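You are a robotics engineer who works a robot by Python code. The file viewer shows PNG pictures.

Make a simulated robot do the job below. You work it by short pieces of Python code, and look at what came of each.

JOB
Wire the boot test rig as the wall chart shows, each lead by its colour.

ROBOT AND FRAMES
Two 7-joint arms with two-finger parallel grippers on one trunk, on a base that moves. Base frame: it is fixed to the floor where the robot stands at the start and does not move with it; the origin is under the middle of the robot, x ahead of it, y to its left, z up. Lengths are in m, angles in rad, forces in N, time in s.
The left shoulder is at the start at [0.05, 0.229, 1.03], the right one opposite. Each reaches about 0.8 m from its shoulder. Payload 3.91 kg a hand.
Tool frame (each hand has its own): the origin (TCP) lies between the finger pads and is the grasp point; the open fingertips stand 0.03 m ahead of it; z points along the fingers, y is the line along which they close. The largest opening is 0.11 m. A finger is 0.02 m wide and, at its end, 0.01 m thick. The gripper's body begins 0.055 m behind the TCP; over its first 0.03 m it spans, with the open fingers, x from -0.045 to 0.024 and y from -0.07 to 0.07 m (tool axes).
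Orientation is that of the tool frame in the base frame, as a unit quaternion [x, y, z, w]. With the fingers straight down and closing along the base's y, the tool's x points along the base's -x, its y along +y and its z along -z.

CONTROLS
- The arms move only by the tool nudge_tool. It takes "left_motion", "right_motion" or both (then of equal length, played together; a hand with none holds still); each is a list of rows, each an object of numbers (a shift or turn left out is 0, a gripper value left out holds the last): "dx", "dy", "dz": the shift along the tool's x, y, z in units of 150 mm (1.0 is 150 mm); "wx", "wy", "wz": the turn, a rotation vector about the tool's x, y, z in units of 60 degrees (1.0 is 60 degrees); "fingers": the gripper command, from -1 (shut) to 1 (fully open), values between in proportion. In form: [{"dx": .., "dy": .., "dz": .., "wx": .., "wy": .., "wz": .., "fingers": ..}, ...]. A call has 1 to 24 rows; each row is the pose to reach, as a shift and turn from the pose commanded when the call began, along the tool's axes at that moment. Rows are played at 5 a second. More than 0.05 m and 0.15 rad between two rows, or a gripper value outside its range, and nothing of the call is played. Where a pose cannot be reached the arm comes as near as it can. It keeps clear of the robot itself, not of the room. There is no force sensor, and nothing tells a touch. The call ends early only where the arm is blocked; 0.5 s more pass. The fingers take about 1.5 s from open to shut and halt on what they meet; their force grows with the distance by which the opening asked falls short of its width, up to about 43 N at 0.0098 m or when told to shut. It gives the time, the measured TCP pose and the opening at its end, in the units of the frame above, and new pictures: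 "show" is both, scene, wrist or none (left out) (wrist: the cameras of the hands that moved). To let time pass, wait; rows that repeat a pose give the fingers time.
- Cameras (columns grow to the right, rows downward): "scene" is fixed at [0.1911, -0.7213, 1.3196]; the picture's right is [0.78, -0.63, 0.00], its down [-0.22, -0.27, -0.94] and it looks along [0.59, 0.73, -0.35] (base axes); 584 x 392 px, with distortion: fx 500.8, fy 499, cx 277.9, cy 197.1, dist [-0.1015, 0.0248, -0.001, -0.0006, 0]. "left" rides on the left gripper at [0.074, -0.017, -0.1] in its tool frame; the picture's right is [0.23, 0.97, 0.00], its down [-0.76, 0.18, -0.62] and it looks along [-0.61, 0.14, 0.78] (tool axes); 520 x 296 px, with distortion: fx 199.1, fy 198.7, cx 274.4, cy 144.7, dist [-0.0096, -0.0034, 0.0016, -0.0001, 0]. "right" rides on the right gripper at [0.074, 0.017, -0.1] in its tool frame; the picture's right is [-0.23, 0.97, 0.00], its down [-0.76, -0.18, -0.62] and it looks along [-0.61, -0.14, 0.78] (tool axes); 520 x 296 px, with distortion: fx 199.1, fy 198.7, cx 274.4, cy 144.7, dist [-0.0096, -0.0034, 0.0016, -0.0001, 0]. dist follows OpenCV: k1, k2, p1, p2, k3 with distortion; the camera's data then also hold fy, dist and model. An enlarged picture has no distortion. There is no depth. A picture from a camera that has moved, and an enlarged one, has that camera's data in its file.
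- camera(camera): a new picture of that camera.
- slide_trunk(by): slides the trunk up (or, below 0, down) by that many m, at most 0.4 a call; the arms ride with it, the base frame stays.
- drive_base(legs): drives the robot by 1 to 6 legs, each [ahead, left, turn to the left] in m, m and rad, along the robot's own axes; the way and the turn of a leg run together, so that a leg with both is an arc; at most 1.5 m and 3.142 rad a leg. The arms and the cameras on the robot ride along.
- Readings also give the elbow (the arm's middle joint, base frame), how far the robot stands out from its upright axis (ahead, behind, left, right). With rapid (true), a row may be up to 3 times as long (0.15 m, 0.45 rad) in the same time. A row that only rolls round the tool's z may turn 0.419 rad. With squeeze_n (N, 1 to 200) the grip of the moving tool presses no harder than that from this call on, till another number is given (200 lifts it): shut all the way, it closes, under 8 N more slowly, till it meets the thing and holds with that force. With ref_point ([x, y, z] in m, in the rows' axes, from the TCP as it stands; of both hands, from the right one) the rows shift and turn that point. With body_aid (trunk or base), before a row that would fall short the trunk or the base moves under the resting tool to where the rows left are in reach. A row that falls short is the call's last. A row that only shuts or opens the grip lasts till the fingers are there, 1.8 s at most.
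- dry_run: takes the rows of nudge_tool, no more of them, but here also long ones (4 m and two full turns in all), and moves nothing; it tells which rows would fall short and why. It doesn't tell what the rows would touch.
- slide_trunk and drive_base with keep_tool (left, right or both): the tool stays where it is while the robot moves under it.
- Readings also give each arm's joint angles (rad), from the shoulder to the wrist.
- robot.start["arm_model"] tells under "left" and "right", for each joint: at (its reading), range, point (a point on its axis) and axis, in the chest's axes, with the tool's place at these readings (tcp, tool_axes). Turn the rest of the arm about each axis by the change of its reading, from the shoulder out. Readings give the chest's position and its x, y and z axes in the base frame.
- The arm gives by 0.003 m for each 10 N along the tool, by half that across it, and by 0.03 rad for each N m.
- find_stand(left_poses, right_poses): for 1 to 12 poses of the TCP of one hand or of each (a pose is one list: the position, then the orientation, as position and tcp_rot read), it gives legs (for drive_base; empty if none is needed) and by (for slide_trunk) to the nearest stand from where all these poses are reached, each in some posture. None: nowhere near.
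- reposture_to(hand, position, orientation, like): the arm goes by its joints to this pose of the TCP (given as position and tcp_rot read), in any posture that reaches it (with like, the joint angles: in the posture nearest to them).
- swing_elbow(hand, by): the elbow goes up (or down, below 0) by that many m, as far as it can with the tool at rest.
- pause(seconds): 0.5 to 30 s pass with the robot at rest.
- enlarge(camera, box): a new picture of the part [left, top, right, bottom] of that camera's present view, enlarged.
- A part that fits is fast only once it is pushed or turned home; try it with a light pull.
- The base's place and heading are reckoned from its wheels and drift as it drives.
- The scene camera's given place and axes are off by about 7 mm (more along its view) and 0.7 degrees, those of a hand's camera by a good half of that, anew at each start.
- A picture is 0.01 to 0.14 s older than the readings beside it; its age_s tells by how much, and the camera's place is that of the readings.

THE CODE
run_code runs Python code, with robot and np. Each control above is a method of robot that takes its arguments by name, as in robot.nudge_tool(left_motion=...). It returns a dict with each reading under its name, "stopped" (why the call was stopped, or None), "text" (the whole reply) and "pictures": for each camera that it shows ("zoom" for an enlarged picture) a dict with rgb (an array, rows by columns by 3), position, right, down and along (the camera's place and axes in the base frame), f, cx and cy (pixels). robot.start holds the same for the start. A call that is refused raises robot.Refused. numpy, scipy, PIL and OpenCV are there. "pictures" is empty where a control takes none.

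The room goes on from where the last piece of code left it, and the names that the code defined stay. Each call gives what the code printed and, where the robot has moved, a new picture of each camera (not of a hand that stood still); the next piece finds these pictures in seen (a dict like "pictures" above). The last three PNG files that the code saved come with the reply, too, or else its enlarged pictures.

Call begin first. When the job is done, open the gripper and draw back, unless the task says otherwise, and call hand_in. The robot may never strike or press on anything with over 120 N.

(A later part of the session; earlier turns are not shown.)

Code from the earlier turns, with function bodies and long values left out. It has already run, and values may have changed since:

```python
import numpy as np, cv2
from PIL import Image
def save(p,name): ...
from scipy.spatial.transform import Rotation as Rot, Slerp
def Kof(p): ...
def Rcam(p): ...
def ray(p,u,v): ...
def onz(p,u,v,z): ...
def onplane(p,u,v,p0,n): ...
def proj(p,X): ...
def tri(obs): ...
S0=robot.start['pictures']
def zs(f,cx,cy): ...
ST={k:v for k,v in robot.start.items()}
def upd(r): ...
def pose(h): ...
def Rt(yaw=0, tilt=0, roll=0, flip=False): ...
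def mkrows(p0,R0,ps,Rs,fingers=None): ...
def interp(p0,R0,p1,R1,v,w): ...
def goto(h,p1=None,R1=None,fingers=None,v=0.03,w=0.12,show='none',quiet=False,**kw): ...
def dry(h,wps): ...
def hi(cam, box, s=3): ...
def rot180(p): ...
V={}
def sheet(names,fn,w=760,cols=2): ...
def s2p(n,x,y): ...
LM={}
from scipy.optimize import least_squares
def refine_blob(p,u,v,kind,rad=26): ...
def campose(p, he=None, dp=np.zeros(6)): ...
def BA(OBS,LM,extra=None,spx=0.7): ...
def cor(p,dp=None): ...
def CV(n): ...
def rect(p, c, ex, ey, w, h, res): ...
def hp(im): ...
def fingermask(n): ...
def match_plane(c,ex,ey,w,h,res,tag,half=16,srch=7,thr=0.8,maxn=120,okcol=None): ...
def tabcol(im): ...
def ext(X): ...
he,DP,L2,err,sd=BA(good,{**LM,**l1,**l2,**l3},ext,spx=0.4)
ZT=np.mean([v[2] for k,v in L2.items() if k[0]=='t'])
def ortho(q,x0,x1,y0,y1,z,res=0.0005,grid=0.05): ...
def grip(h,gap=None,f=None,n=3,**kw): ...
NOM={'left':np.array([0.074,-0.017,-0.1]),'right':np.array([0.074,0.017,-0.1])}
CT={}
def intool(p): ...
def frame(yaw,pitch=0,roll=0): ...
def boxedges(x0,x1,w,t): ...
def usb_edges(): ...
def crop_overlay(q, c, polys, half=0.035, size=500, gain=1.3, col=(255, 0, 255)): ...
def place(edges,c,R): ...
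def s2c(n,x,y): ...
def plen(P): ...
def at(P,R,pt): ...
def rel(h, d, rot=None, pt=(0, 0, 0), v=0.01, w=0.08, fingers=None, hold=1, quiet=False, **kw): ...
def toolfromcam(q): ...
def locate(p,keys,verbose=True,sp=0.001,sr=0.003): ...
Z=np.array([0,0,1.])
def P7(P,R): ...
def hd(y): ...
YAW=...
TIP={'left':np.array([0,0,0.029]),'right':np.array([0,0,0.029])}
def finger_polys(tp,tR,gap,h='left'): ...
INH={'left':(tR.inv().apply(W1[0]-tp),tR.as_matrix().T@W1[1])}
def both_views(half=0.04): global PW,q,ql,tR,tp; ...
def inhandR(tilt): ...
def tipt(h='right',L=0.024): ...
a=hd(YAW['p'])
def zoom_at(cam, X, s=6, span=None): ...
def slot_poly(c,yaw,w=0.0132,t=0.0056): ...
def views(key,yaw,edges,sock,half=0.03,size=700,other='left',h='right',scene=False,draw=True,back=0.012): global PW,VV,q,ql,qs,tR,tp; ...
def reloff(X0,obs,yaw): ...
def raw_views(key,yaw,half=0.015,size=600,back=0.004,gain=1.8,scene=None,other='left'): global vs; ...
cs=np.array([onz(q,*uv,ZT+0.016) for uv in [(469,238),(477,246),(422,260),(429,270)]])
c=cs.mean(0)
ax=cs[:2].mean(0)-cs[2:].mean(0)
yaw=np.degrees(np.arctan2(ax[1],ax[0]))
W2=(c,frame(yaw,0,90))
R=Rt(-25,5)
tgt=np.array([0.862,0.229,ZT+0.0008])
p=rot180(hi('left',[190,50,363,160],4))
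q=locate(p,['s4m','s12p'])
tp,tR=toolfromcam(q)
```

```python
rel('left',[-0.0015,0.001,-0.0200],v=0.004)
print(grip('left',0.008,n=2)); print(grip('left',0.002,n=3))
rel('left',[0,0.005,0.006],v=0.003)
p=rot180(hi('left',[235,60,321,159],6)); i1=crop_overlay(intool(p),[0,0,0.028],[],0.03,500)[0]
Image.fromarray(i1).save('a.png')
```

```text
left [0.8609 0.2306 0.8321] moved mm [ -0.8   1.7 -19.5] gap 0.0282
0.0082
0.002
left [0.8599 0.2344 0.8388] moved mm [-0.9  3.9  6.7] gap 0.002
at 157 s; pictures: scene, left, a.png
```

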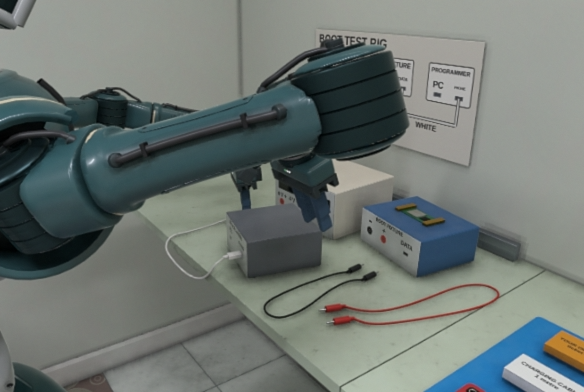

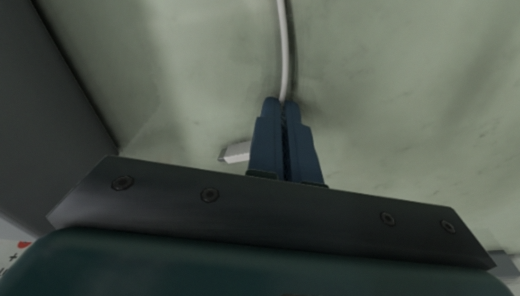

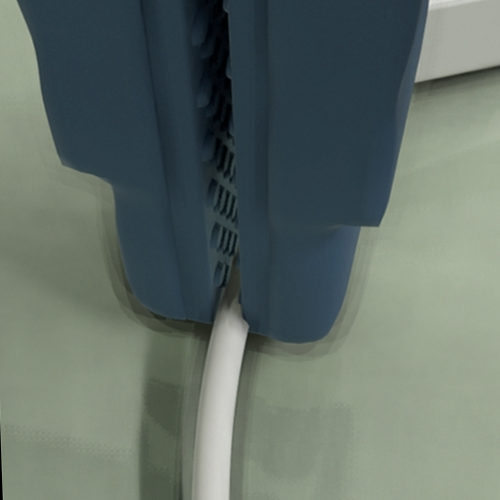

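```python
rel('left',[-0.045,0.10,-0.001],v=0.008)
save(robot.camera(camera='left')['pictures']['left'],'b.png')
rel('left',[0,0,-0.003],v=0.003)
grip('left',0.022,n=3)
rel('left',[0,0,0.04],v=0.01)
goto('left',[0.78,0.31,0.96],Rt(-30,10),v=0.02,fingers=0.8)
V['La']=rot180(hi('left',[100,0,440,195],3)); save(V['La'],'a.png')
```

```text
left [0.8152 0.3352 0.8362] moved mm [-44.7 100.8  -2.6] gap 0.002
left [0.8138 0.3354 0.835 ] moved mm [-1.4  0.2 -1.2] gap 0.002
left [0.8131 0.3344 0.8748] moved mm [-0.6 -0.9 39.9] gap 0.0221
left [0.7816 0.3099 0.962 ] err mm [ 1.6 -0.1  2. ] deg 0.15 gap 0.0983 q [ 1.62  0.92 -1.63  1.47  1.6  -1.38  0.02]
at 165 s; pictures: scene, left, b.png, a.png
```

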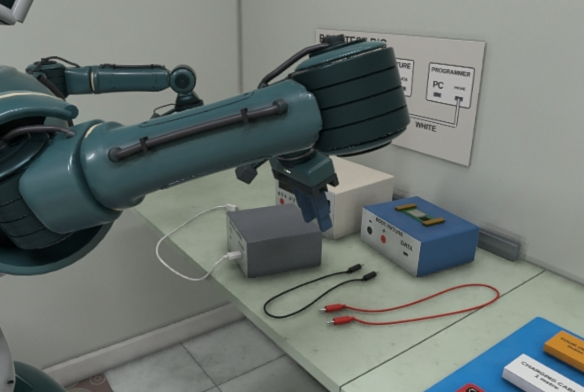

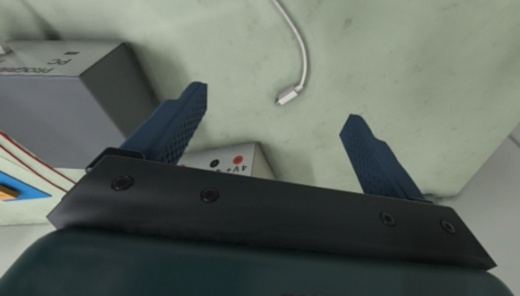

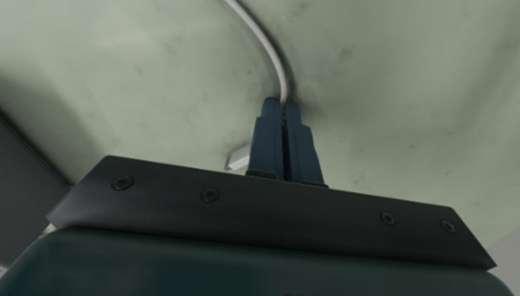

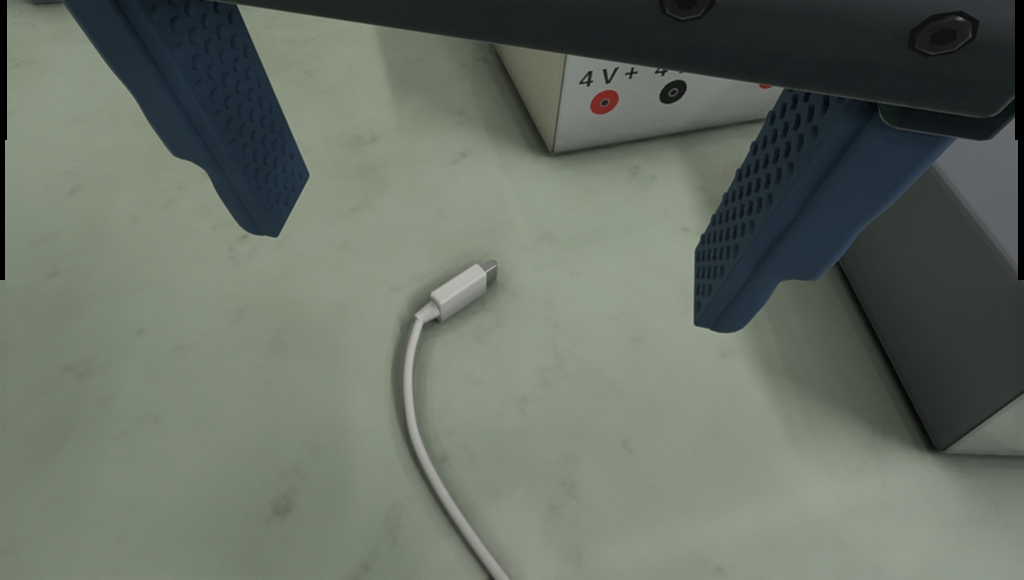

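```python
print('bin bottom',onz(*s2c('R5',232,1010),0.0),'rim seen at start',onz(S0['left'],445,8,0.3),onz(S0['left'],445,8,0.0))
goto('left',[0.60,0.40,1.05],Rt(-30,0),v=0.03,fingers=1)
goto('left',[0.55,0.42,1.05],Rt(60,0),v=0.03)
p=rot180(hi('left',[0,0,520,200],2)); save(p,'a.png'); pb=cor(p)
```

```text
bin bottom [0.111  0.7429 0.    ] rim seen at start [0.2294 0.7441 0.3   ] [0.1978 0.9574 0.    ]
left [0.5995 0.3978 1.0489] err mm [-0.5 -2.2 -1.1] deg 0.25 gap 0.1096 q [ 1.79  1.44 -1.49  1.97  1.72 -1.83  0.03]
left [0.55   0.4211 1.0471] err mm [ 0.   1.1 -2.9] deg 0.40 gap 0.1096 q [ 1.72  1.61 -1.4   2.09  1.73 -1.86  1.55]
at 170 s; pictures: scene, left, a.png
```

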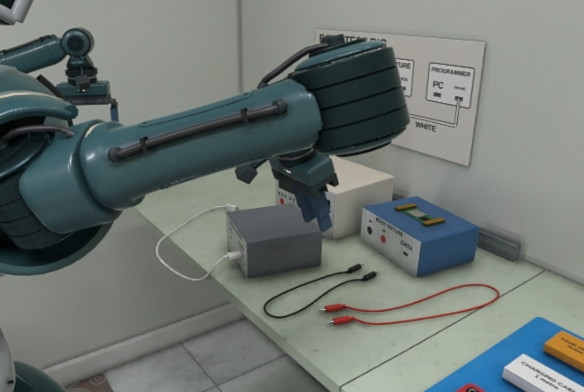

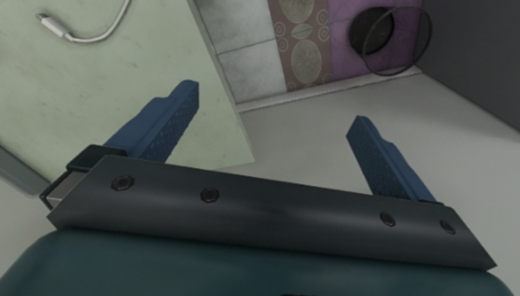

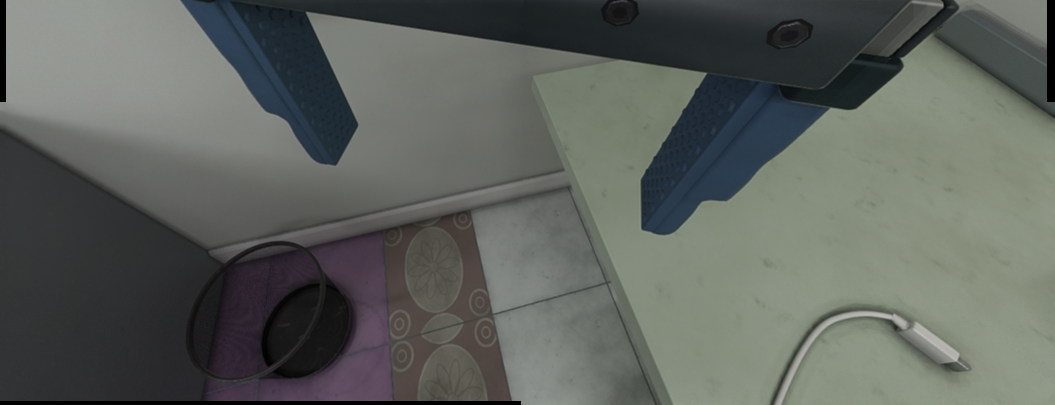

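```python
goto('left',[0.66,0.26,1.03],Rt(-30,15),v=0.03)
goto('right',[0.70,-0.20,1.02],Rt(-5,20),fingers=1)
r=upd(robot.drive_base(legs=[[0.065,0.14,0]])); print(r['text'])
def detect(p,q,keys):
    ob=[]
    for k in keys:
        u,v=proj(q,LM[k]); rad=int(0.018*q['f']/np.dot(LM[k]-q['position'],q['along'])); h,w=p['rgb'].shape[:2]
        if not(rad<u<w-rad-1 and rad<v<h-rad-1): continue
        try:
            u2,v2,t=refine_blob(p,u,v,k,rad)
            if t: continue
            u2,v2,t=refine_blob(p,u2,v2,k,rad)
        except Exception as ex: continue
        if not t: ob.append((k,u2,v2))
    return ob
REG=[]
for n,P,y,t in [('Ra',[0.78,-0.10,0.97],-5,15),('Rb',[0.80,0.12,0.98],-8,15),('Rc',[0.80,-0.19,0.95],25,15)]:
    goto('right',P,Rt(y,t))
    V[n]=rot180(hi('right',[150,0,400,195],3)); q=cor(V[n])
    ob=detect(V[n],q,['s4p','s4m','s12p','s12m','fm','fp','data']); REG+=[(n,*o) for o in ob]
    print(n,[(k,np.round(np.array([u,v])-proj(q,LM[k]),1)) for k,u,v in ob])
Image.fromarray(np.hstack([V[n]['rgb'][:570,:740] for n in['Ra','Rb']])).save('a.png'); save(V['Rc'],'b.png')
```

```text
left [0.6602 0.2615 1.0324] err mm [0.2 1.5 2.4] deg 0.16 gap 0.1096 q [ 1.65  1.17 -1.41  2.07  1.61 -1.51  0.38]
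right [ 0.6991 -0.2012  1.0224] err mm [-0.9 -1.2  2.4] deg 0.38 gap 0.0964 q [ 2.06  0.86 -1.96  2.03  1.51 -1.3   1.24]
clock: 176.4
left_position: [0.7244, 0.398, 1.0316]
left_tcp_rot: [0.257, 0.958, -0.033, 0.126]
left_finger_gap: 0.1096
left_joint angles: [1.649, 1.168, -1.414, 2.068, 1.609, -1.511, 0.386]
left_elbow: [0.4856, 0.6453, 1.1595]
right_position: [0.7622, -0.0626, 1.0223]
right_tcp_rot: [0.04, 0.984, -0.008, 0.174]
right_finger_gap: 0.1099
right_joint angles: [2.061, 0.853, -1.965, 2.028, 1.513, -1.3, 1.244]
right_elbow: [0.5425, -0.3127, 1.2379]
trunk travel left (down, up): [-0.364, 0.139]
robot x, y, heading: [0.2962, 0.137, 0.002]
stands out: [0.49, 0.295, 0.571, 0.518]
chest position: [0.2966, 0.1379, 1.1436]
chest axes: [[1.0, 0.001, 0.0], [-0.001, 1.0, -0.0002], [0.0, 0.0002, 1.0]]
right [ 0.7803 -0.1016  0.9695] err mm [ 0.3 -1.6 -0.5] deg 0.28 gap 0.1099 q [ 1.94  0.91 -2.01  1.92  1.5  -1.24  1.1 ]
Ra [('fm', array([ 5.9, -0.6])), ('fp', array([ 5.9, -0.5])), ('data', array([ 6.1, -0.2]))]
right [0.7989 0.1235 0.9797] err mm [-1.1  3.5 -0.3] deg 0.60 gap 0.1099 q [ 1.87  0.23 -1.88  1.57  1.6  -1.31  1.46]
Rb [('s4p', array([10.2, -1.1])), ('s4m', array([ 9.7, -0.8])), ('s12p', array([ 8.9, -0.3])), ('s12m', array([ 8.5, -0.1])), ('fm', array([6.9, 0.3])), ('fp', array([-2.1,  4. ]))]
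right [ 0.7989 -0.1917  0.9481] err mm [-1.1 -1.7 -1.9] deg 0.61 gap 0.1099 q [ 1.84  1.12 -1.97  1.73  1.63 -1.14  0.16]
Rc [('s12m', array([-1. ,  6.5])), ('fm', array([7.6, 0.1])), ('fp', array([8.2, 0.3])), ('data', array([9.4, 0.9]))]
at 183 s; pictures: scene, right, left, a.png, b.png
```

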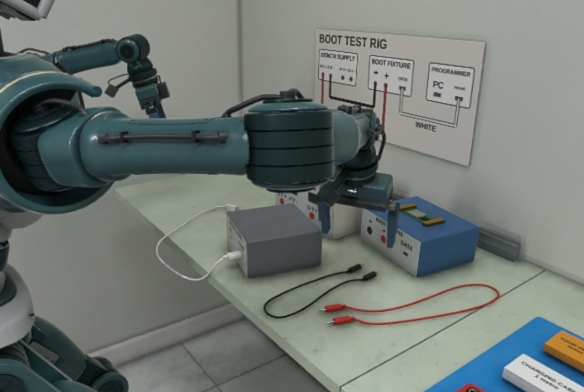

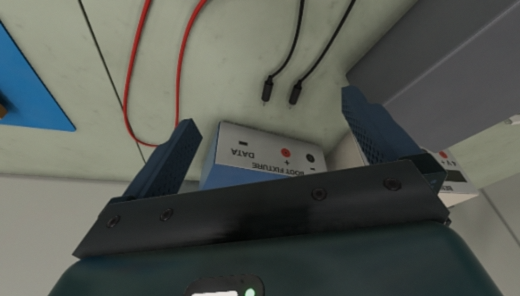

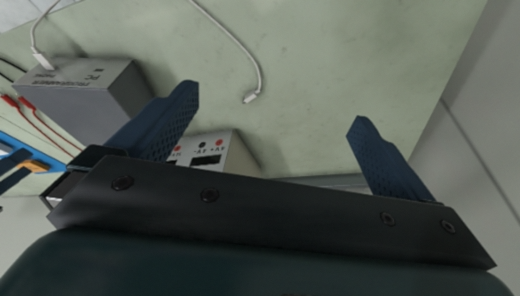

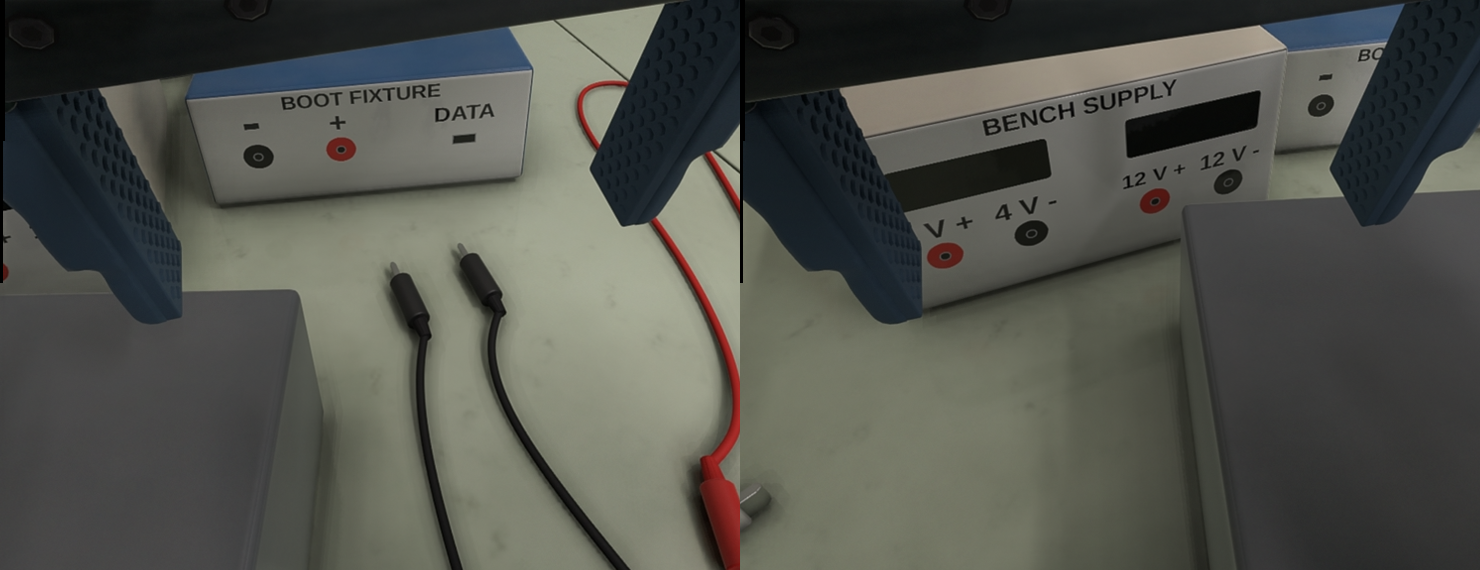

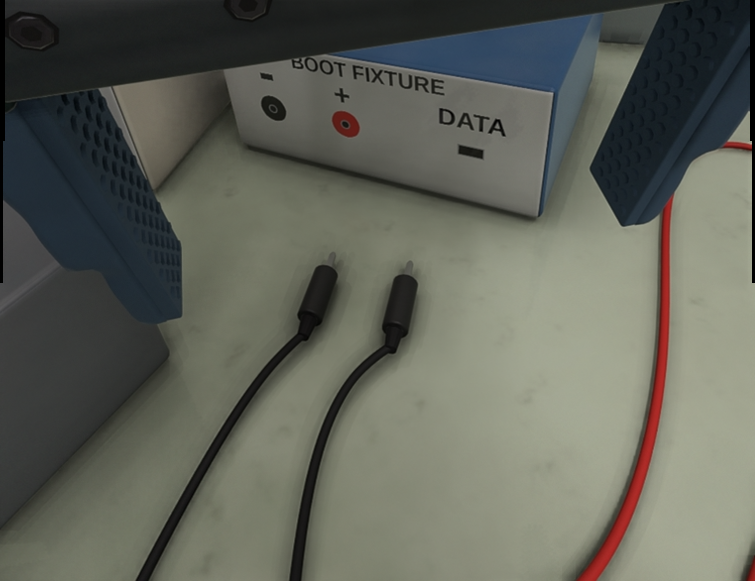

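```python
REG=[o for o in REG if (o[0],o[1]) not in[('Rb','fp'),('Rc','s12m')]]
vs_=['Ra','Rb','Rc']; C0=np.array([0.95,0,0.84])
def T_(x,X): return Rot.from_euler('z',x[3]).apply(X-C0)+C0+x[:3]
def res(x):
    out=[]
    for i,n in enumerate(vs_):
        c=cor(V[n],x[4+6*i:10+6*i])
        out+=[(proj(c,T_(x,LM[k]))-[u,v])/0.4 for m,k,u,v in REG if m==n]
        out.append(x[4+6*i:10+6*i]/[.001,.001,.001,.003,.003,.003])
    out.append([x[2]/0.0005]); return np.concatenate(out)
s=least_squares(res,np.zeros(22),x_scale=1e-3); print(s.x[:4]*1e3,np.round(s.x[4:].reshape(3,6)*1e3,1),np.abs(s.fun).max())
LM={k:T_(s.x,v) for k,v in LM.items()}; ZT+=s.x[2]; YAW={k:v+np.degrees(s.x[3]) for k,v in YAW.items()}; print(LM,ZT,YAW)
for i,n in enumerate(vs_): DP[n]=s.x[4+6*i:10+6*i]
print('tipA',tri([(CV('Ra'),392,263),(CV('Rc'),334,254)]),'tipB',tri([(CV('Ra'),460,244),(CV('Rc'),410,262)]))
print('rearA',tri([(CV('Ra'),425,334),(CV('Rc'),303,334)]),'rearB',tri([(CV('Ra'),500,312),(CV('Rc'),392,346)]))
BAN=dict(L=0.030,r=0.0065,l=0.016,rp=0.002)
def cyl(x0,x1,r,n=24):
    t=np.linspace(0,2*np.pi,n+1); c=[np.c_[np.full(n+1,x),r*np.cos(t),r*np.sin(t)] for x in(x0,x1)]
    return c+[np.array([c[0][i],c[1][i]]) for i in(0,n//2)]
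def ban_edges(): return cyl(-BAN['L']/2,BAN['L']/2,BAN['r'])+cyl(BAN['L']/2,BAN['L']/2+BAN['l'],BAN['rp'],12)
BA_=(np.array([0.872,-0.130,ZT+0.0065]),frame(0)); BB_=(np.array([0.872,-0.170,ZT+0.0065]),frame(0))
Image.fromarray(np.hstack([crop_overlay(CV(n),(BA_[0]+BB_[0])/2,place(ban_edges(),*BA_)+place(ban_edges(),*BB_),0.04,700,1.8)[0] for n in['Ra','Rc']])).save('a.png')
```

```text
[-0.6239 -4.5943 -0.0607 -1.3973] [[ 0.2 -0.8 -0.1 -1.5  0.1 -0.8]
 [ 0.1  0.5  0.6 -1.  -0.9  0. ]
 [-0.4  0.2 -0.2 -0.4  0.8  1.2]] 0.7755136935110807
{'s4p': array([0.9372, 0.1813, 0.8404]), 's4m': array([0.9358, 0.1363, 0.8404]), 's12p': array([0.9337, 0.0663, 0.8404]), 's12m': array([0.9323, 0.0213, 0.8404]), 'fm': array([ 0.9786, -0.0744,  0.8404]), 'fp': array([ 0.9668, -0.123 ,  0.8404]), 'data': array([ 0.9489, -0.1959,  0.8405]), 'pc': array([0.7178, 0.0883, 0.8395]), 'phone': array([0.6916, 0.0128, 0.8407])} 0.8006898489775272 {'s': np.float64(-1.6661693318995294), 'f': np.float64(-13.687223060121076), 'p': np.float64(-19.138847649226637)}
tipA (array([ 0.8991, -0.1313,  0.8055]), array([0.0001, 0.0001])) tipB (array([ 0.8976, -0.1714,  0.8075]), array([0.0001, 0.0001]))
rearA (array([ 0.8488, -0.1312,  0.8067]), array([0., 0.])) rearB (array([ 0.8496, -0.1716,  0.8054]), array([0.0005, 0.0005]))
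at 183 s; pictures: a.png
```

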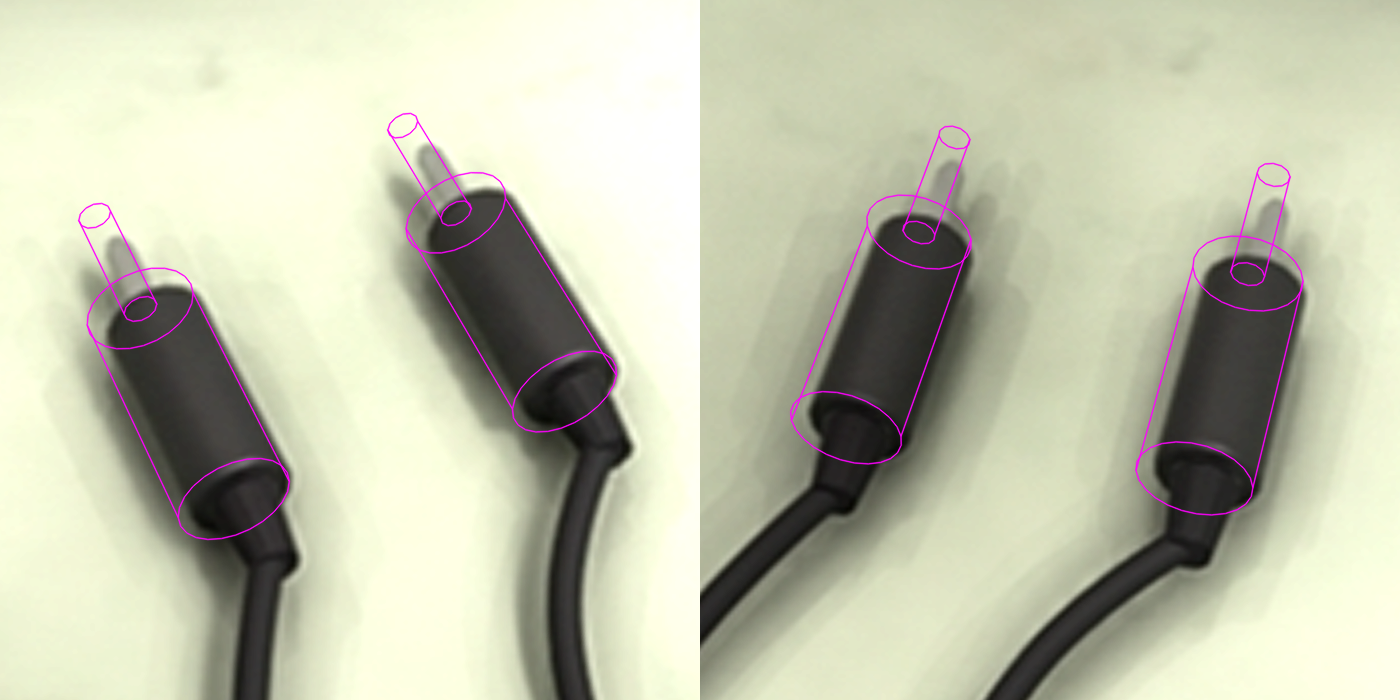

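```python
BAN.update(L=0.028,r=0.006,l=0.014)
BA_=(np.array([0.871,-0.1314,ZT+0.006]),frame(0)); BB_=(np.array([0.8705,-0.1716,ZT+0.006]),frame(0))
def mkbox(fc,yaw,w,d,h): return (np.array([*(fc+hd(yaw)*d/2)[:2],ZT+h/2]),frame(yaw),np.array([d,w,h])/2)
BOX={'prog':mkbox((LM['pc']+LM['phone'])/2,YAW['p'],0.160,0.160,0.085),'sup':mkbox((LM['s4p']+LM['s12m'])/2,YAW['s'],0.222,0.21,0.118),'fix':mkbox((LM['fm']+LM['data'])/2+hd(YAW['f']-90)*0.003,YAW['f'],0.196,0.16,0.086)}
def grid(lo,hi_,s=0.005): return np.stack(np.meshgrid(*[np.linspace(a,b,max(2,int((b-a)/s)+2)) for a,b in zip(lo,hi_)]),-1).reshape(-1,3)
def handpts(h,gap):
    Rl=CT[h][1].as_matrix()
    fg=[grid([-.01,gap/2,0.008],[.01,gap/2+.01,.03],.003),grid([-.013,gap/2,-.055],[.013,gap/2+.018,.008])]
    fg+=[f*[1,-1,1] for f in fg]
    return dict(fing=np.vstack(fg),body=np.vstack([grid([-.045,-.07,-.085],[.024,.07,-.055]),grid([-.05,-.07,-.13],[.045,.07,-.085],.01),grid([-.05,-.05,-.24],[.05,.05,-.13],.01)]),cam=grid([-.025,-.025,-.03],[.025,.025,0.003])@Rl.T+NOM[h])
def clear(h,p,R,gap=0.03,show=True):
    out={}
    for n,P in handpts(h,gap).items():
        Wp=R.apply(P)+p; out[n,'table']=(Wp[:,2]-ZT).min()
        for b,(c,F,hs) in BOX.items():
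            d=np.abs((Wp-c)@F)-hs; out[n,b]=(np.linalg.norm(np.maximum(d,0),axis=1)+np.minimum(d.max(1),0)).min()
    o={k:round(v*1e3,1) for k,v in out.items() if v<0.03}
    if show: print(' '.join(f'{k[0]}-{k[1]}:{v}' for k,v in o.items()))
    return min(out.values())
def ban_in(tilt):
    # plug centre in the tool frame: finger's low corner 1.2 mm over the table, fingers 2 mm behind the centre
    t=np.radians(tilt); d=(0.006-0.0012-0.01*np.sin(t))/np.cos(t); Ri=inhandR(tilt)
    return np.array([0,0,0.0295-d])+Ri[:,0]*0.002,Ri
for yaw in(0,-10,-19):
    for tilt in(8,12):
        R=Rt(yaw,tilt); print(yaw,tilt,end=': '); clear('right',at(BA_[0],R,ban_in(tilt)[0]),R,0.026)
for k,y in[('s4m','s'),('s4p','s'),('fm','f'),('fp','f')]:
    for tilt in (8,12):
        R=Rt(YAW[y],tilt); print(k,tilt,end=': '); clear('right',at(LM[k]-hd(YAW[y])*0.014,R,ban_in(tilt)[0]),R,0.02)
        print('   back 25:',end=' '); clear('right',at(LM[k]-hd(YAW[y])*0.04,R,ban_in(tilt)[0]),R,0.012)
Image.fromarray(np.hstack([crop_overlay(CV(n),(BA_[0]+BB_[0])/2,place(ban_edges(),*BA_)+place(ban_edges(),*BB_),0.04,700,1.8)[0] for n in['Ra','Rc']])).save('a.png')
```

```text
0 8: fing-table:0.7 fing-prog:27.5 body-prog:-1.2
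0 12: fing-table:0.7 fing-prog:24.9 body-prog:-4.1
-10 8: fing-table:0.7 fing-prog:28.2 body-prog:8.8 cam-prog:18.4
-10 12: fing-table:0.7 fing-prog:23.7 body-prog:2.9 cam-prog:13.7
-19 8: fing-table:0.7 body-prog:19.1 cam-prog:15.9
-19 12: fing-table:0.7 fing-prog:25.8 body-prog:13.1 cam-prog:9.3
s4m 8: fing-sup:5.5 body-sup:5.9
   back 25: body-sup:12.0
s4m 12: fing-sup:5.5 body-prog:29.7 body-sup:8.6
   back 25: body-prog:29.7 body-sup:18.5
s4p 8: fing-sup:5.4 body-sup:5.9
   back 25: body-sup:11.9
s4p 12: fing-sup:5.4 body-sup:8.6
   back 25: body-sup:18.5
fm 8: fing-sup:27.6 fing-fix:5.5 body-sup:-1.3
   back 25: fing-sup:27.8 body-sup:0.7
fm 12: fing-sup:26.4 fing-fix:5.5 body-sup:-3.3
   back 25: fing-sup:27.8 body-sup:0.8
fp 8: fing-fix:5.4
   back 25: 
fp 12: fing-fix:5.4
   back 25:
at 183 s; pictures: a.png
```

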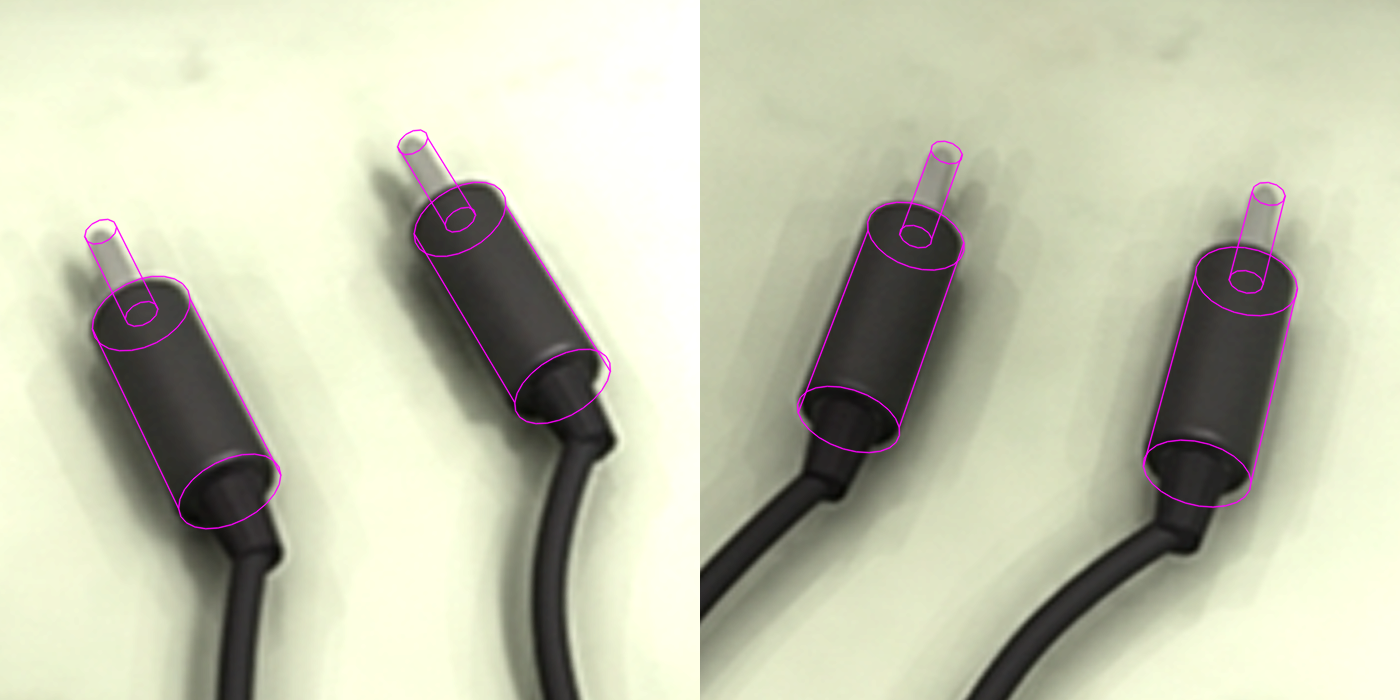

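```python
def hover(c,yaw,tilt,gap=0.026,up=0.025,h='right',first=0.13):
    global R,q,tp,tR
    R=Rt(yaw,tilt); pt=ban_in(tilt)[0]
    goto(h,at(c+Z*first,R,pt),R,fingers=gap/0.11*2-1)
    goto(h,at(c+Z*up,R,pt),R,v=0.015)
    if abs(ST[h+'_finger_gap']-gap)>0.002: grip(h,gap)
def lookplug(c,F,tilt,h='right',half=0.035):
    global q,tp,tR,vv
    q=cor(zoom_at(h,c)); tp,tR=toolfromcam(q); pt=ban_in(tilt)[0]
    print('grasp pt - plug: cam',(tp+tR.apply(pt)-c)*1e3,'reading',(pose(h)[0]+tR.apply(pt)-c)*1e3)
    im,vv=crop_overlay(q,c,place(ban_edges(),c,F)+finger_polys(tp,tR,ST[h+'_finger_gap'],h),half,700,1.8); return im
hover(BA_[0],-10,8)
Image.fromarray(lookplug(*BA_,8)).save('a.png')
```

```text
right [ 0.865  -0.1315  0.9621] err mm [-0.4589 -1.077  -0.3945] deg 0.17 gap 0.0266 q [ 1.84  0.72 -1.97  1.4   1.7  -1.29  0.81]
right [ 0.8673 -0.1311  0.857 ] err mm [ 1.8411 -0.677  -0.4945] deg 0.32 gap 0.0266 q [ 1.67  0.67 -2.06  1.33  1.64 -1.09  0.83]
grasp pt - plug: cam [ 1.7063 -1.2175 26.1179] reading [ 1.8121 -0.8409 24.506 ]
at 186 s; pictures: scene, right, a.png
```

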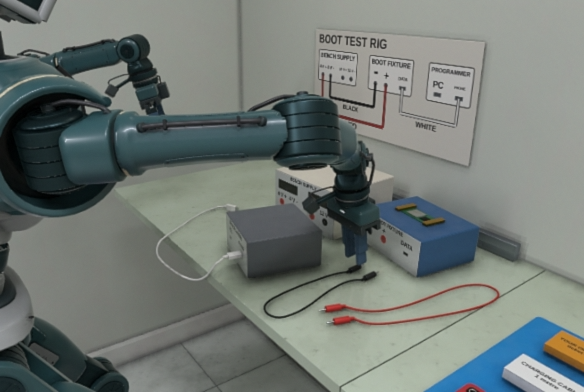

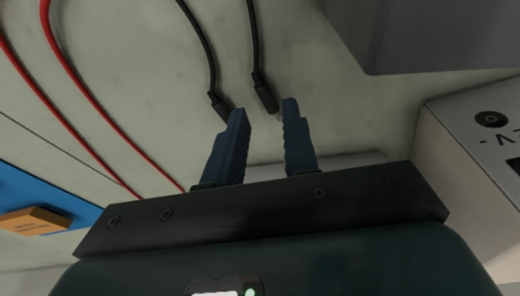

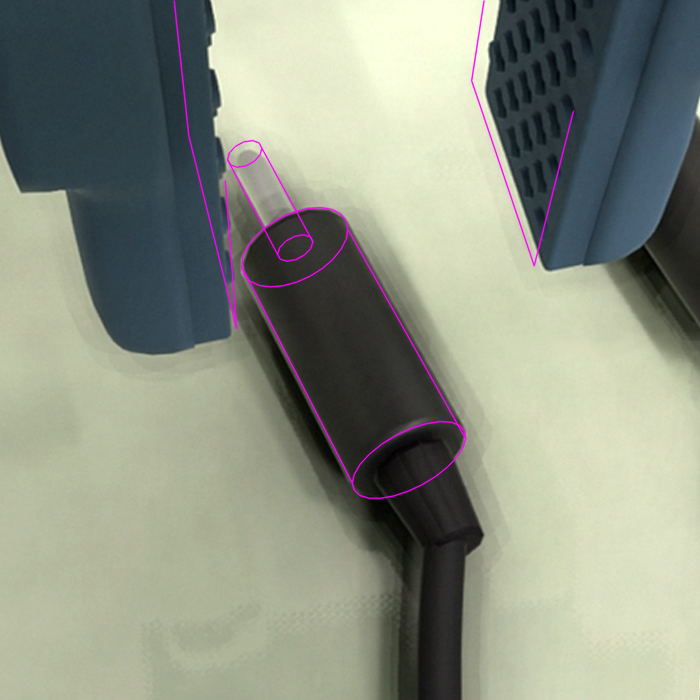

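```python
rel('right',[-0.0017,0.0012,-0.012],v=0.005,hold=0)
rel('right',[0,0,-0.0133],v=0.004)
i0=lookplug(*BA_,8)
print(grip('right',0.017,n=2)); print(grip('right',f=-1,n=4))
q=cor(zoom_at('right',BA_[0])); tp,tR=toolfromcam(q); print('z of grasp pt',(tp+tR.apply(ban_in(8)[0])-BA_[0])*1e3,(pose('right')[0]+tR.apply(ban_in(8)[0])-BA_[0])*1e3)
rel('right',[0,0,0.02],v=0.005)
INH['right']=ban_in(8); TIPL=0.028
def inhand_pic(h='right',edges=None):
    p=rot180(hi(h,[225,70,311,169] if h=='right' else [235,60,321,159],6)); return crop_overlay(intool(p),INH[h][0],place(edges or ban_edges(),*INH[h]),0.035,700,1.8)[0]
Image.fromarray(np.hstack([i0,inhand_pic()])).save('a.png')
```

```text
right [ 0.8661 -0.1286  0.8472] moved mm [-1.2  2.5 -9.8] gap 0.0266
right [ 0.8652 -0.1296  0.8317] moved mm [ -0.9  -1.  -15.5] gap 0.0266
grasp pt - plug: cam [1.2559 1.4591 0.1617] reading [-0.2952  0.6867 -0.7967]
0.0172
0.0108
z of grasp pt [1.1839 1.5776 0.1768] [-0.2905  0.6879 -0.7958]
right [ 0.865  -0.13    0.8531] moved mm [-0.2 -0.4 21.4] gap 0.0108
at 192 s; pictures: scene, right, a.png
```

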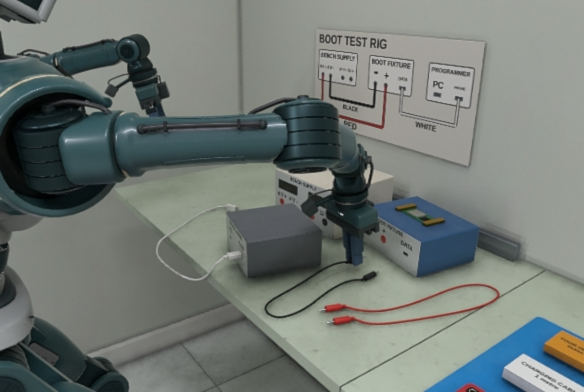

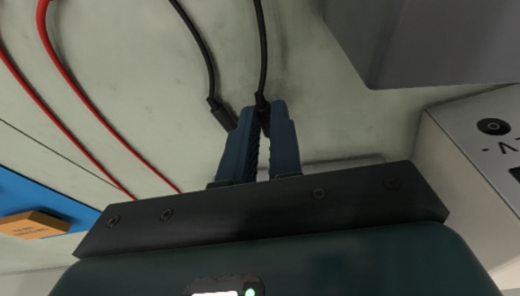

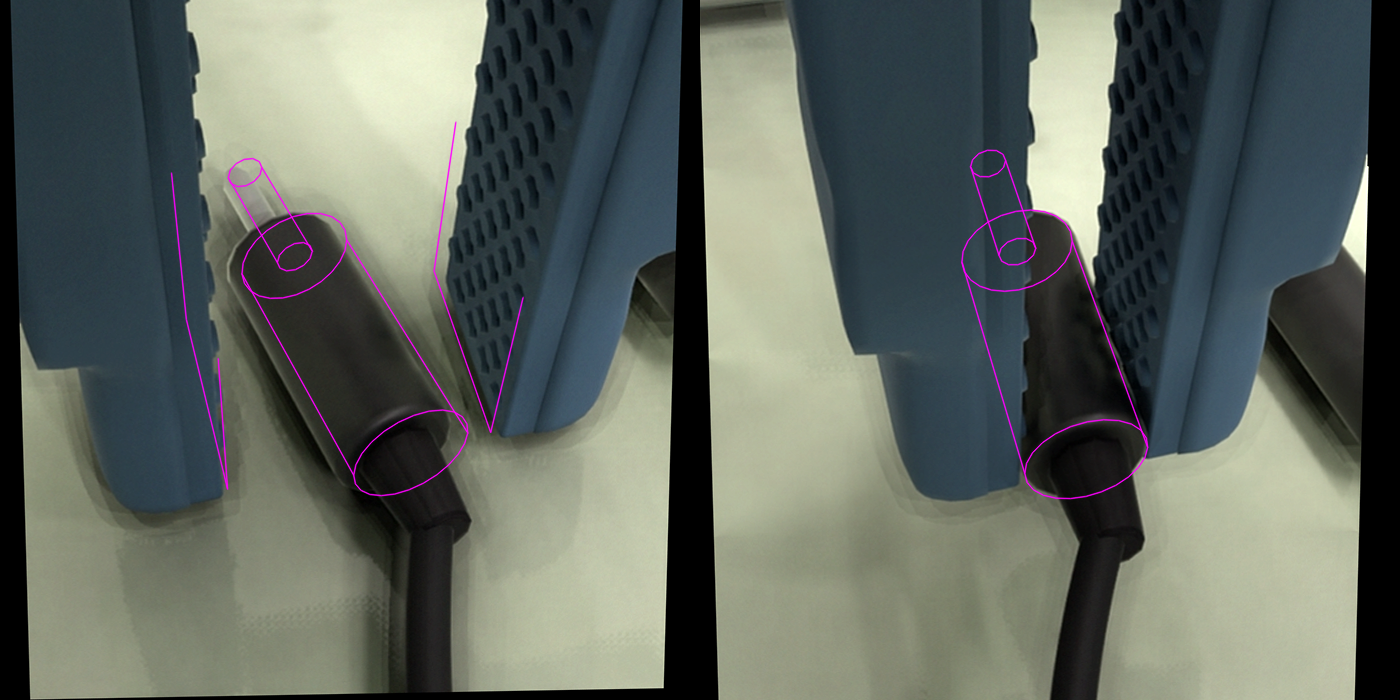

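```python
def path(h,pts,pt,v=0.015,w=0.08,gap=0.012):
    for P,R in pts:
        p0,R0=pose(h); ps,Rs=interp(p0,R0,at(P,R,pt),R,0.01,0.05); m=min(clear(h,p,r_,gap,False) for p,r_ in zip(ps,Rs))
        if m<0.004: print('too close',m,P); return False
        r=goto(h,at(P,R,pt),R,v=v,w=w)
        if r['stopped']: return False
    return True
a=hd(YAW['s']); e=hd(YAW['s']+90); R=Rt(YAW['s'],8); pt=INH['right'][0]
path('right',[([0.872,-0.125,0.90],Rt(-10,8)),([0.875,0.0,0.91],Rt(15,8)),([0.885,0.135,0.91],R)],pt)
```

```text
right [ 0.8663 -0.1235  0.9253] err mm [-0.1589  0.523  -0.5046] deg 0.14 gap 0.0108 q [ 1.77  0.7  -2.    1.38  1.68 -1.21  0.84]
right [ 0.8715 -0.0022  0.9375] err mm [ 1.9349 -0.7437  1.6954] deg 0.40 gap 0.0108 q [ 1.74  0.46 -1.92  1.33  1.71 -1.23  0.59]
right [0.8769 0.1355 0.9342] err mm [-2.4758  0.3364 -1.6046] deg 0.51 gap 0.0108 q [ 1.7   0.04 -1.91  1.01  1.75 -1.29  0.96]
at 198 s; pictures: scene, right
```

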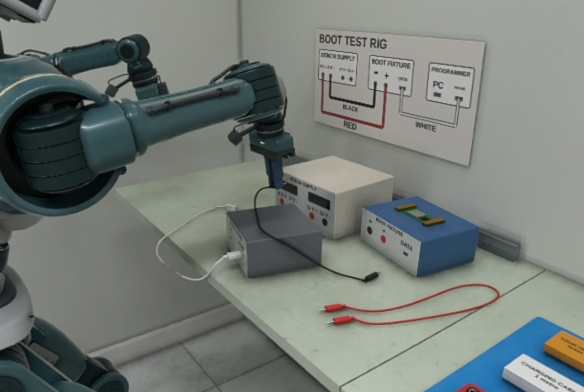

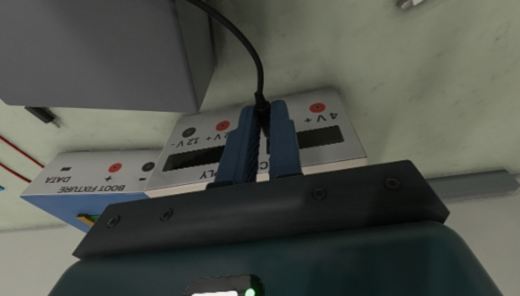

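```python
path('right',[(LM['s4m']-a*(0.028+0.008),R)],pt,v=0.01)
yv=YAW['s']-65; Rv=Rt(yv,42); Pv=LM['s4m']-hd(yv)*0.155+Z*0.055
clear('left',Pv,Rv,0.07)
goto('left',Pv+Z*0.08-hd(yv)*0.03,Rv,fingers=0.07/0.11*2-1,v=0.02)
goto('left',Pv,Rv,v=0.015)
def ring_poly(c,yaw,rs=(0.0025,0.010)):
    t=np.linspace(0,2*np.pi,40); return [c+r*(np.outer(np.cos(t),hd(yaw+90))+np.outer(np.sin(t),Z)) for r in rs]
im=views('s4m',YAW['s'],ban_edges(),ring_poly(LM['s4m'],YAW['s']),0.025,700,back=0.012)
Image.fromarray(im).save('a.png')
```

```text
right [0.8956 0.1384 0.8668] err mm [1.3666 0.9029 0.5571] deg 0.49 gap 0.0108 q [ 1.55 -0.04 -1.94  0.81  1.7  -1.19  0.89]

left [0.8631 0.3052 0.9745] err mm [ 0.5339 -0.9561 -0.9382] deg 0.38 gap 0.0695 q [ 1.31  0.84 -1.29  1.51  1.8  -1.02 -0.62]
left [0.8729 0.2805 0.8979] err mm [-1.5488  1.8903  2.4618] deg 0.38 gap 0.0695 q [ 1.23  0.75 -1.37  1.43  1.76 -0.87 -0.67]
tip - socket (ahead,left,up) mm [-6.7211  1.2369  0.6043] ypr [-0.0124 -0.3546  0.1832]
at 204 s; pictures: scene, right, left, a.png
```

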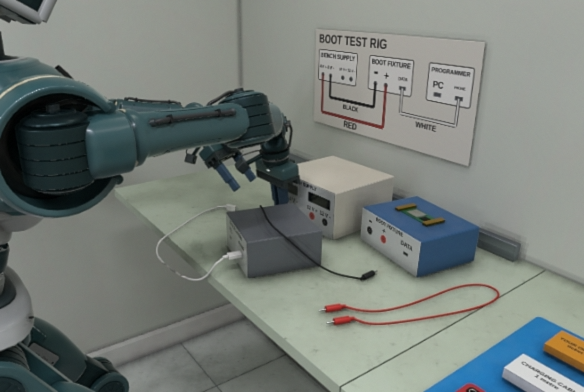

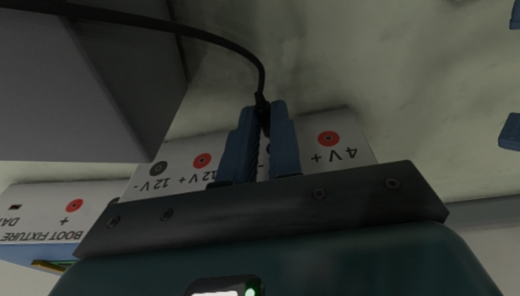

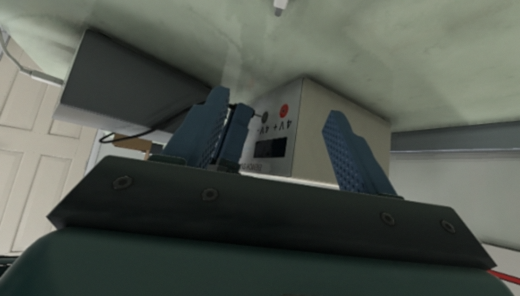

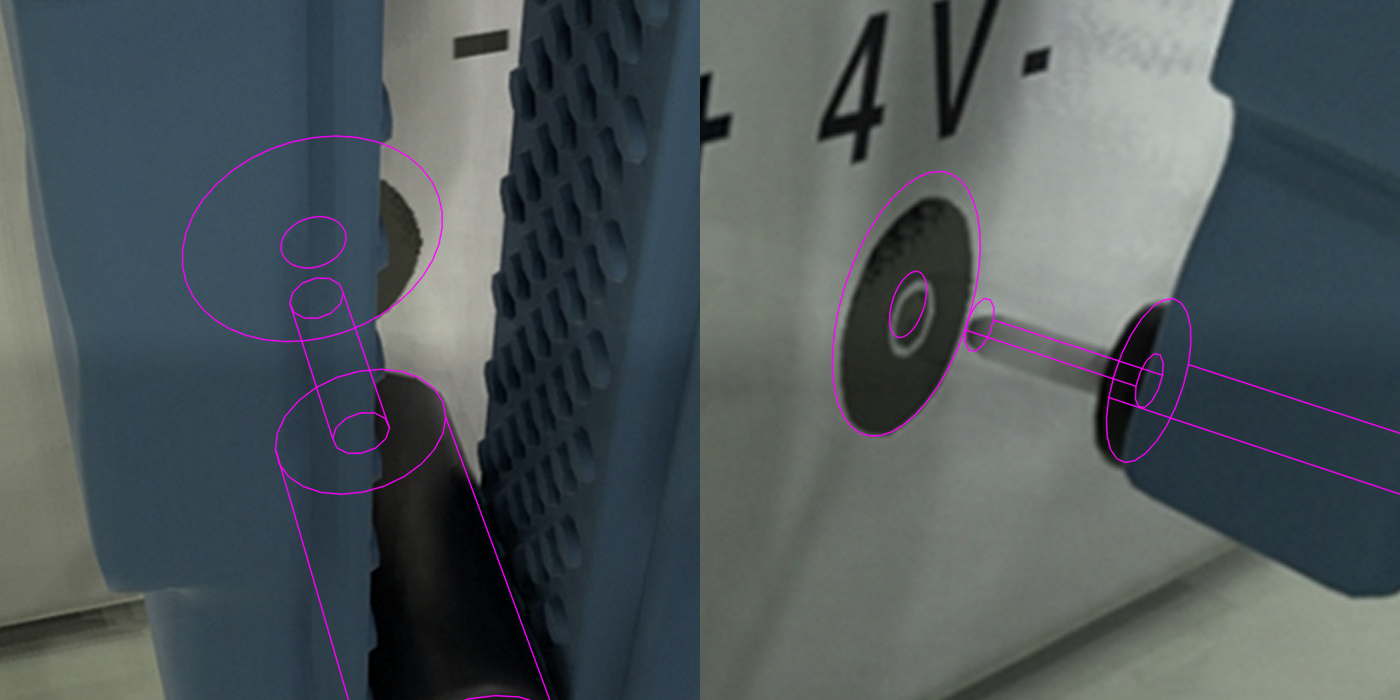

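```python
def ownfix(keys,h='right'):
    global qo
    p=rot180(hi(h,[130,110,390,184],4)); qo=locate(p,keys); return qo
def pinoff(key,yaw,ps,pp,v=None,h='right'):
    v=v or VV[1]; tp,tR=toolfromcam(qo); T=tp+tR.apply(tipt(h,TIPL)); F=frame(yaw)
    print('own camera alone',np.round(F.T@(T-LM[key])*1e3,2))
    return reloff(LM[key],[(qo,proj(qo,LM[key]),proj(qo,T)),(v,ps,pp)],yaw)
ownfix(['s4p','s12p','s12m'])
D=pinoff('s4m',YAW['s'],(211,318),(266,325.5))
```

```text
s12m outside
locate ['s4p', 's12p'] [ 1.6 -1.2 -0.  -0.8 -0.4  0.5] [ 0.4 -0.  -0.3 -0.2]
own camera alone [-5.08  0.03  0.58]
offset ahead,left,up mm [-4.77  0.03  0.6 ] res [0.23 0.23]
at 204 s; pictures: 514_zoom.png, 515_zoom.png, 516_zoom.png
```

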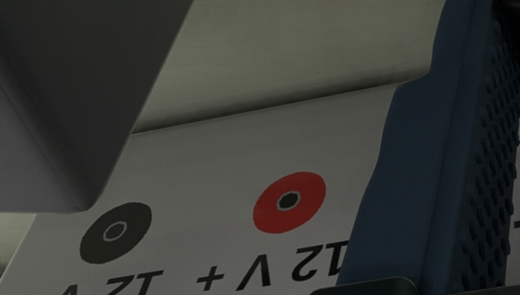

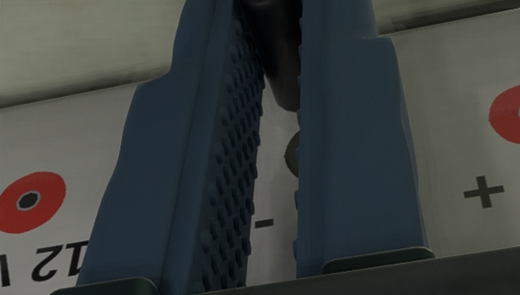

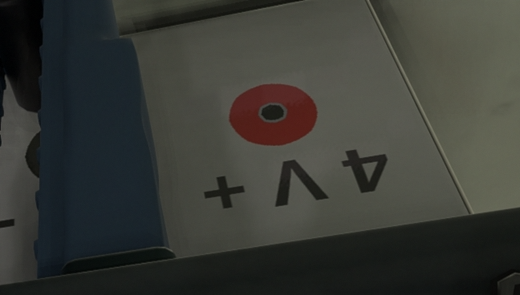

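```python
rel('right',a*0.004-Z*0.0006,v=0.002)
i0=raw_views('s4m',YAW['s'],size=600,half=0.015); ownfix(['s4p','s12p'])
tp,tR=toolfromcam(qo); print(frame(YAW['s']).T@(tp+tR.apply(tipt('right',TIPL))-LM['s4m'])*1e3)
Image.fromarray(i0).save('a.png')
```

```text
right [0.8995 0.1382 0.8672] moved mm [ 4.  -0.2  0.4] gap 0.0108
tip - socket (ahead,left,up) mm [-1.8735 -0.4256 -0.4278] ypr [ 0.0951 -0.3781  0.1695]
locate ['s4p', 's12p'] [ 0.7 -0.1  0.3 -0.  -0.3  0.2] [ 0.1 -0.1 -0.1 -0. ]
[-1.1583 -0.4826 -0.1365]
at 204 s; pictures: scene, right, a.png
```

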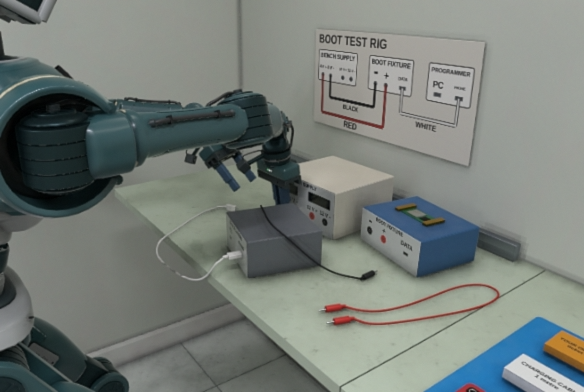

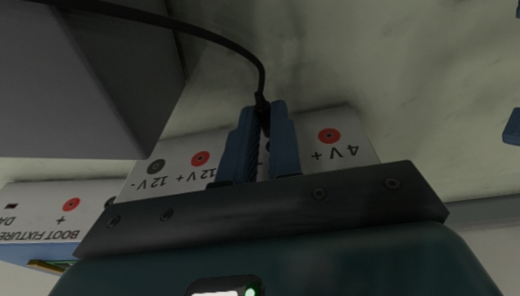

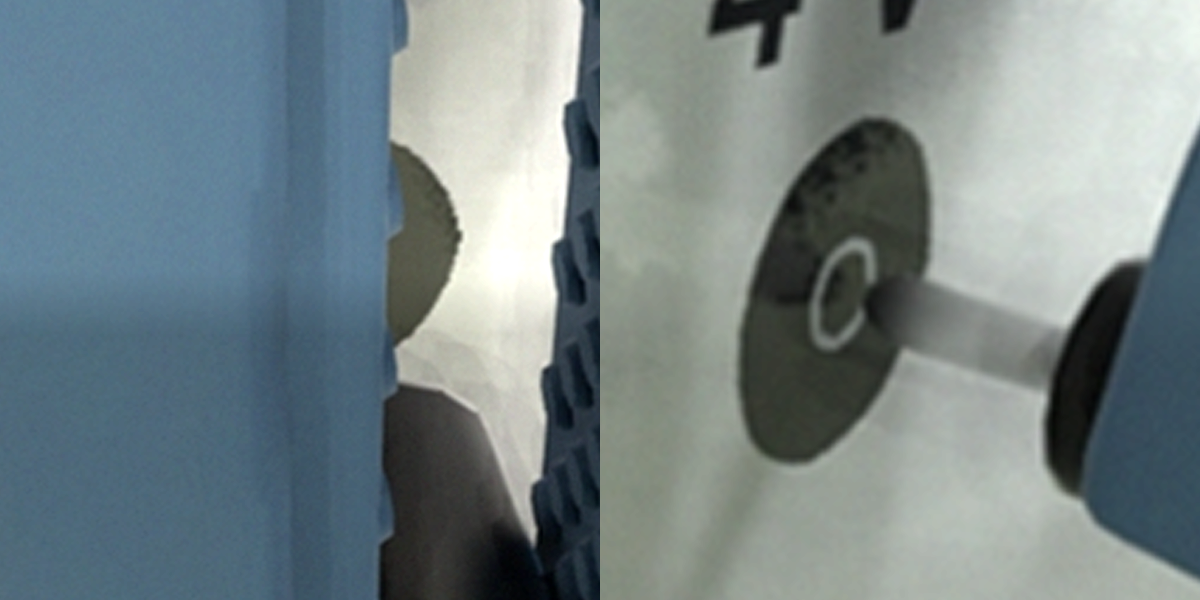

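```python
rel('right',a*0.001+e*0.0004,v=0.002,hold=0)
rel('right',a*0.007,v=0.0015)
i0=raw_views('s4m',YAW['s'],size=600,half=0.015)
Image.fromarray(i0).save('a.png')
```

```text
right [0.8993 0.1384 0.8671] moved mm [-0.2  0.2 -0.1] gap 0.0108
right [0.9051 0.1384 0.8661] moved mm [ 5.8  0.  -1. ] gap 0.0108
tip - socket (ahead,left,up) mm [3.7271 0.14   0.6658] ypr [ 0.0024 -0.0091  0.0118]
at 206 s; pictures: scene, right, a.png
```

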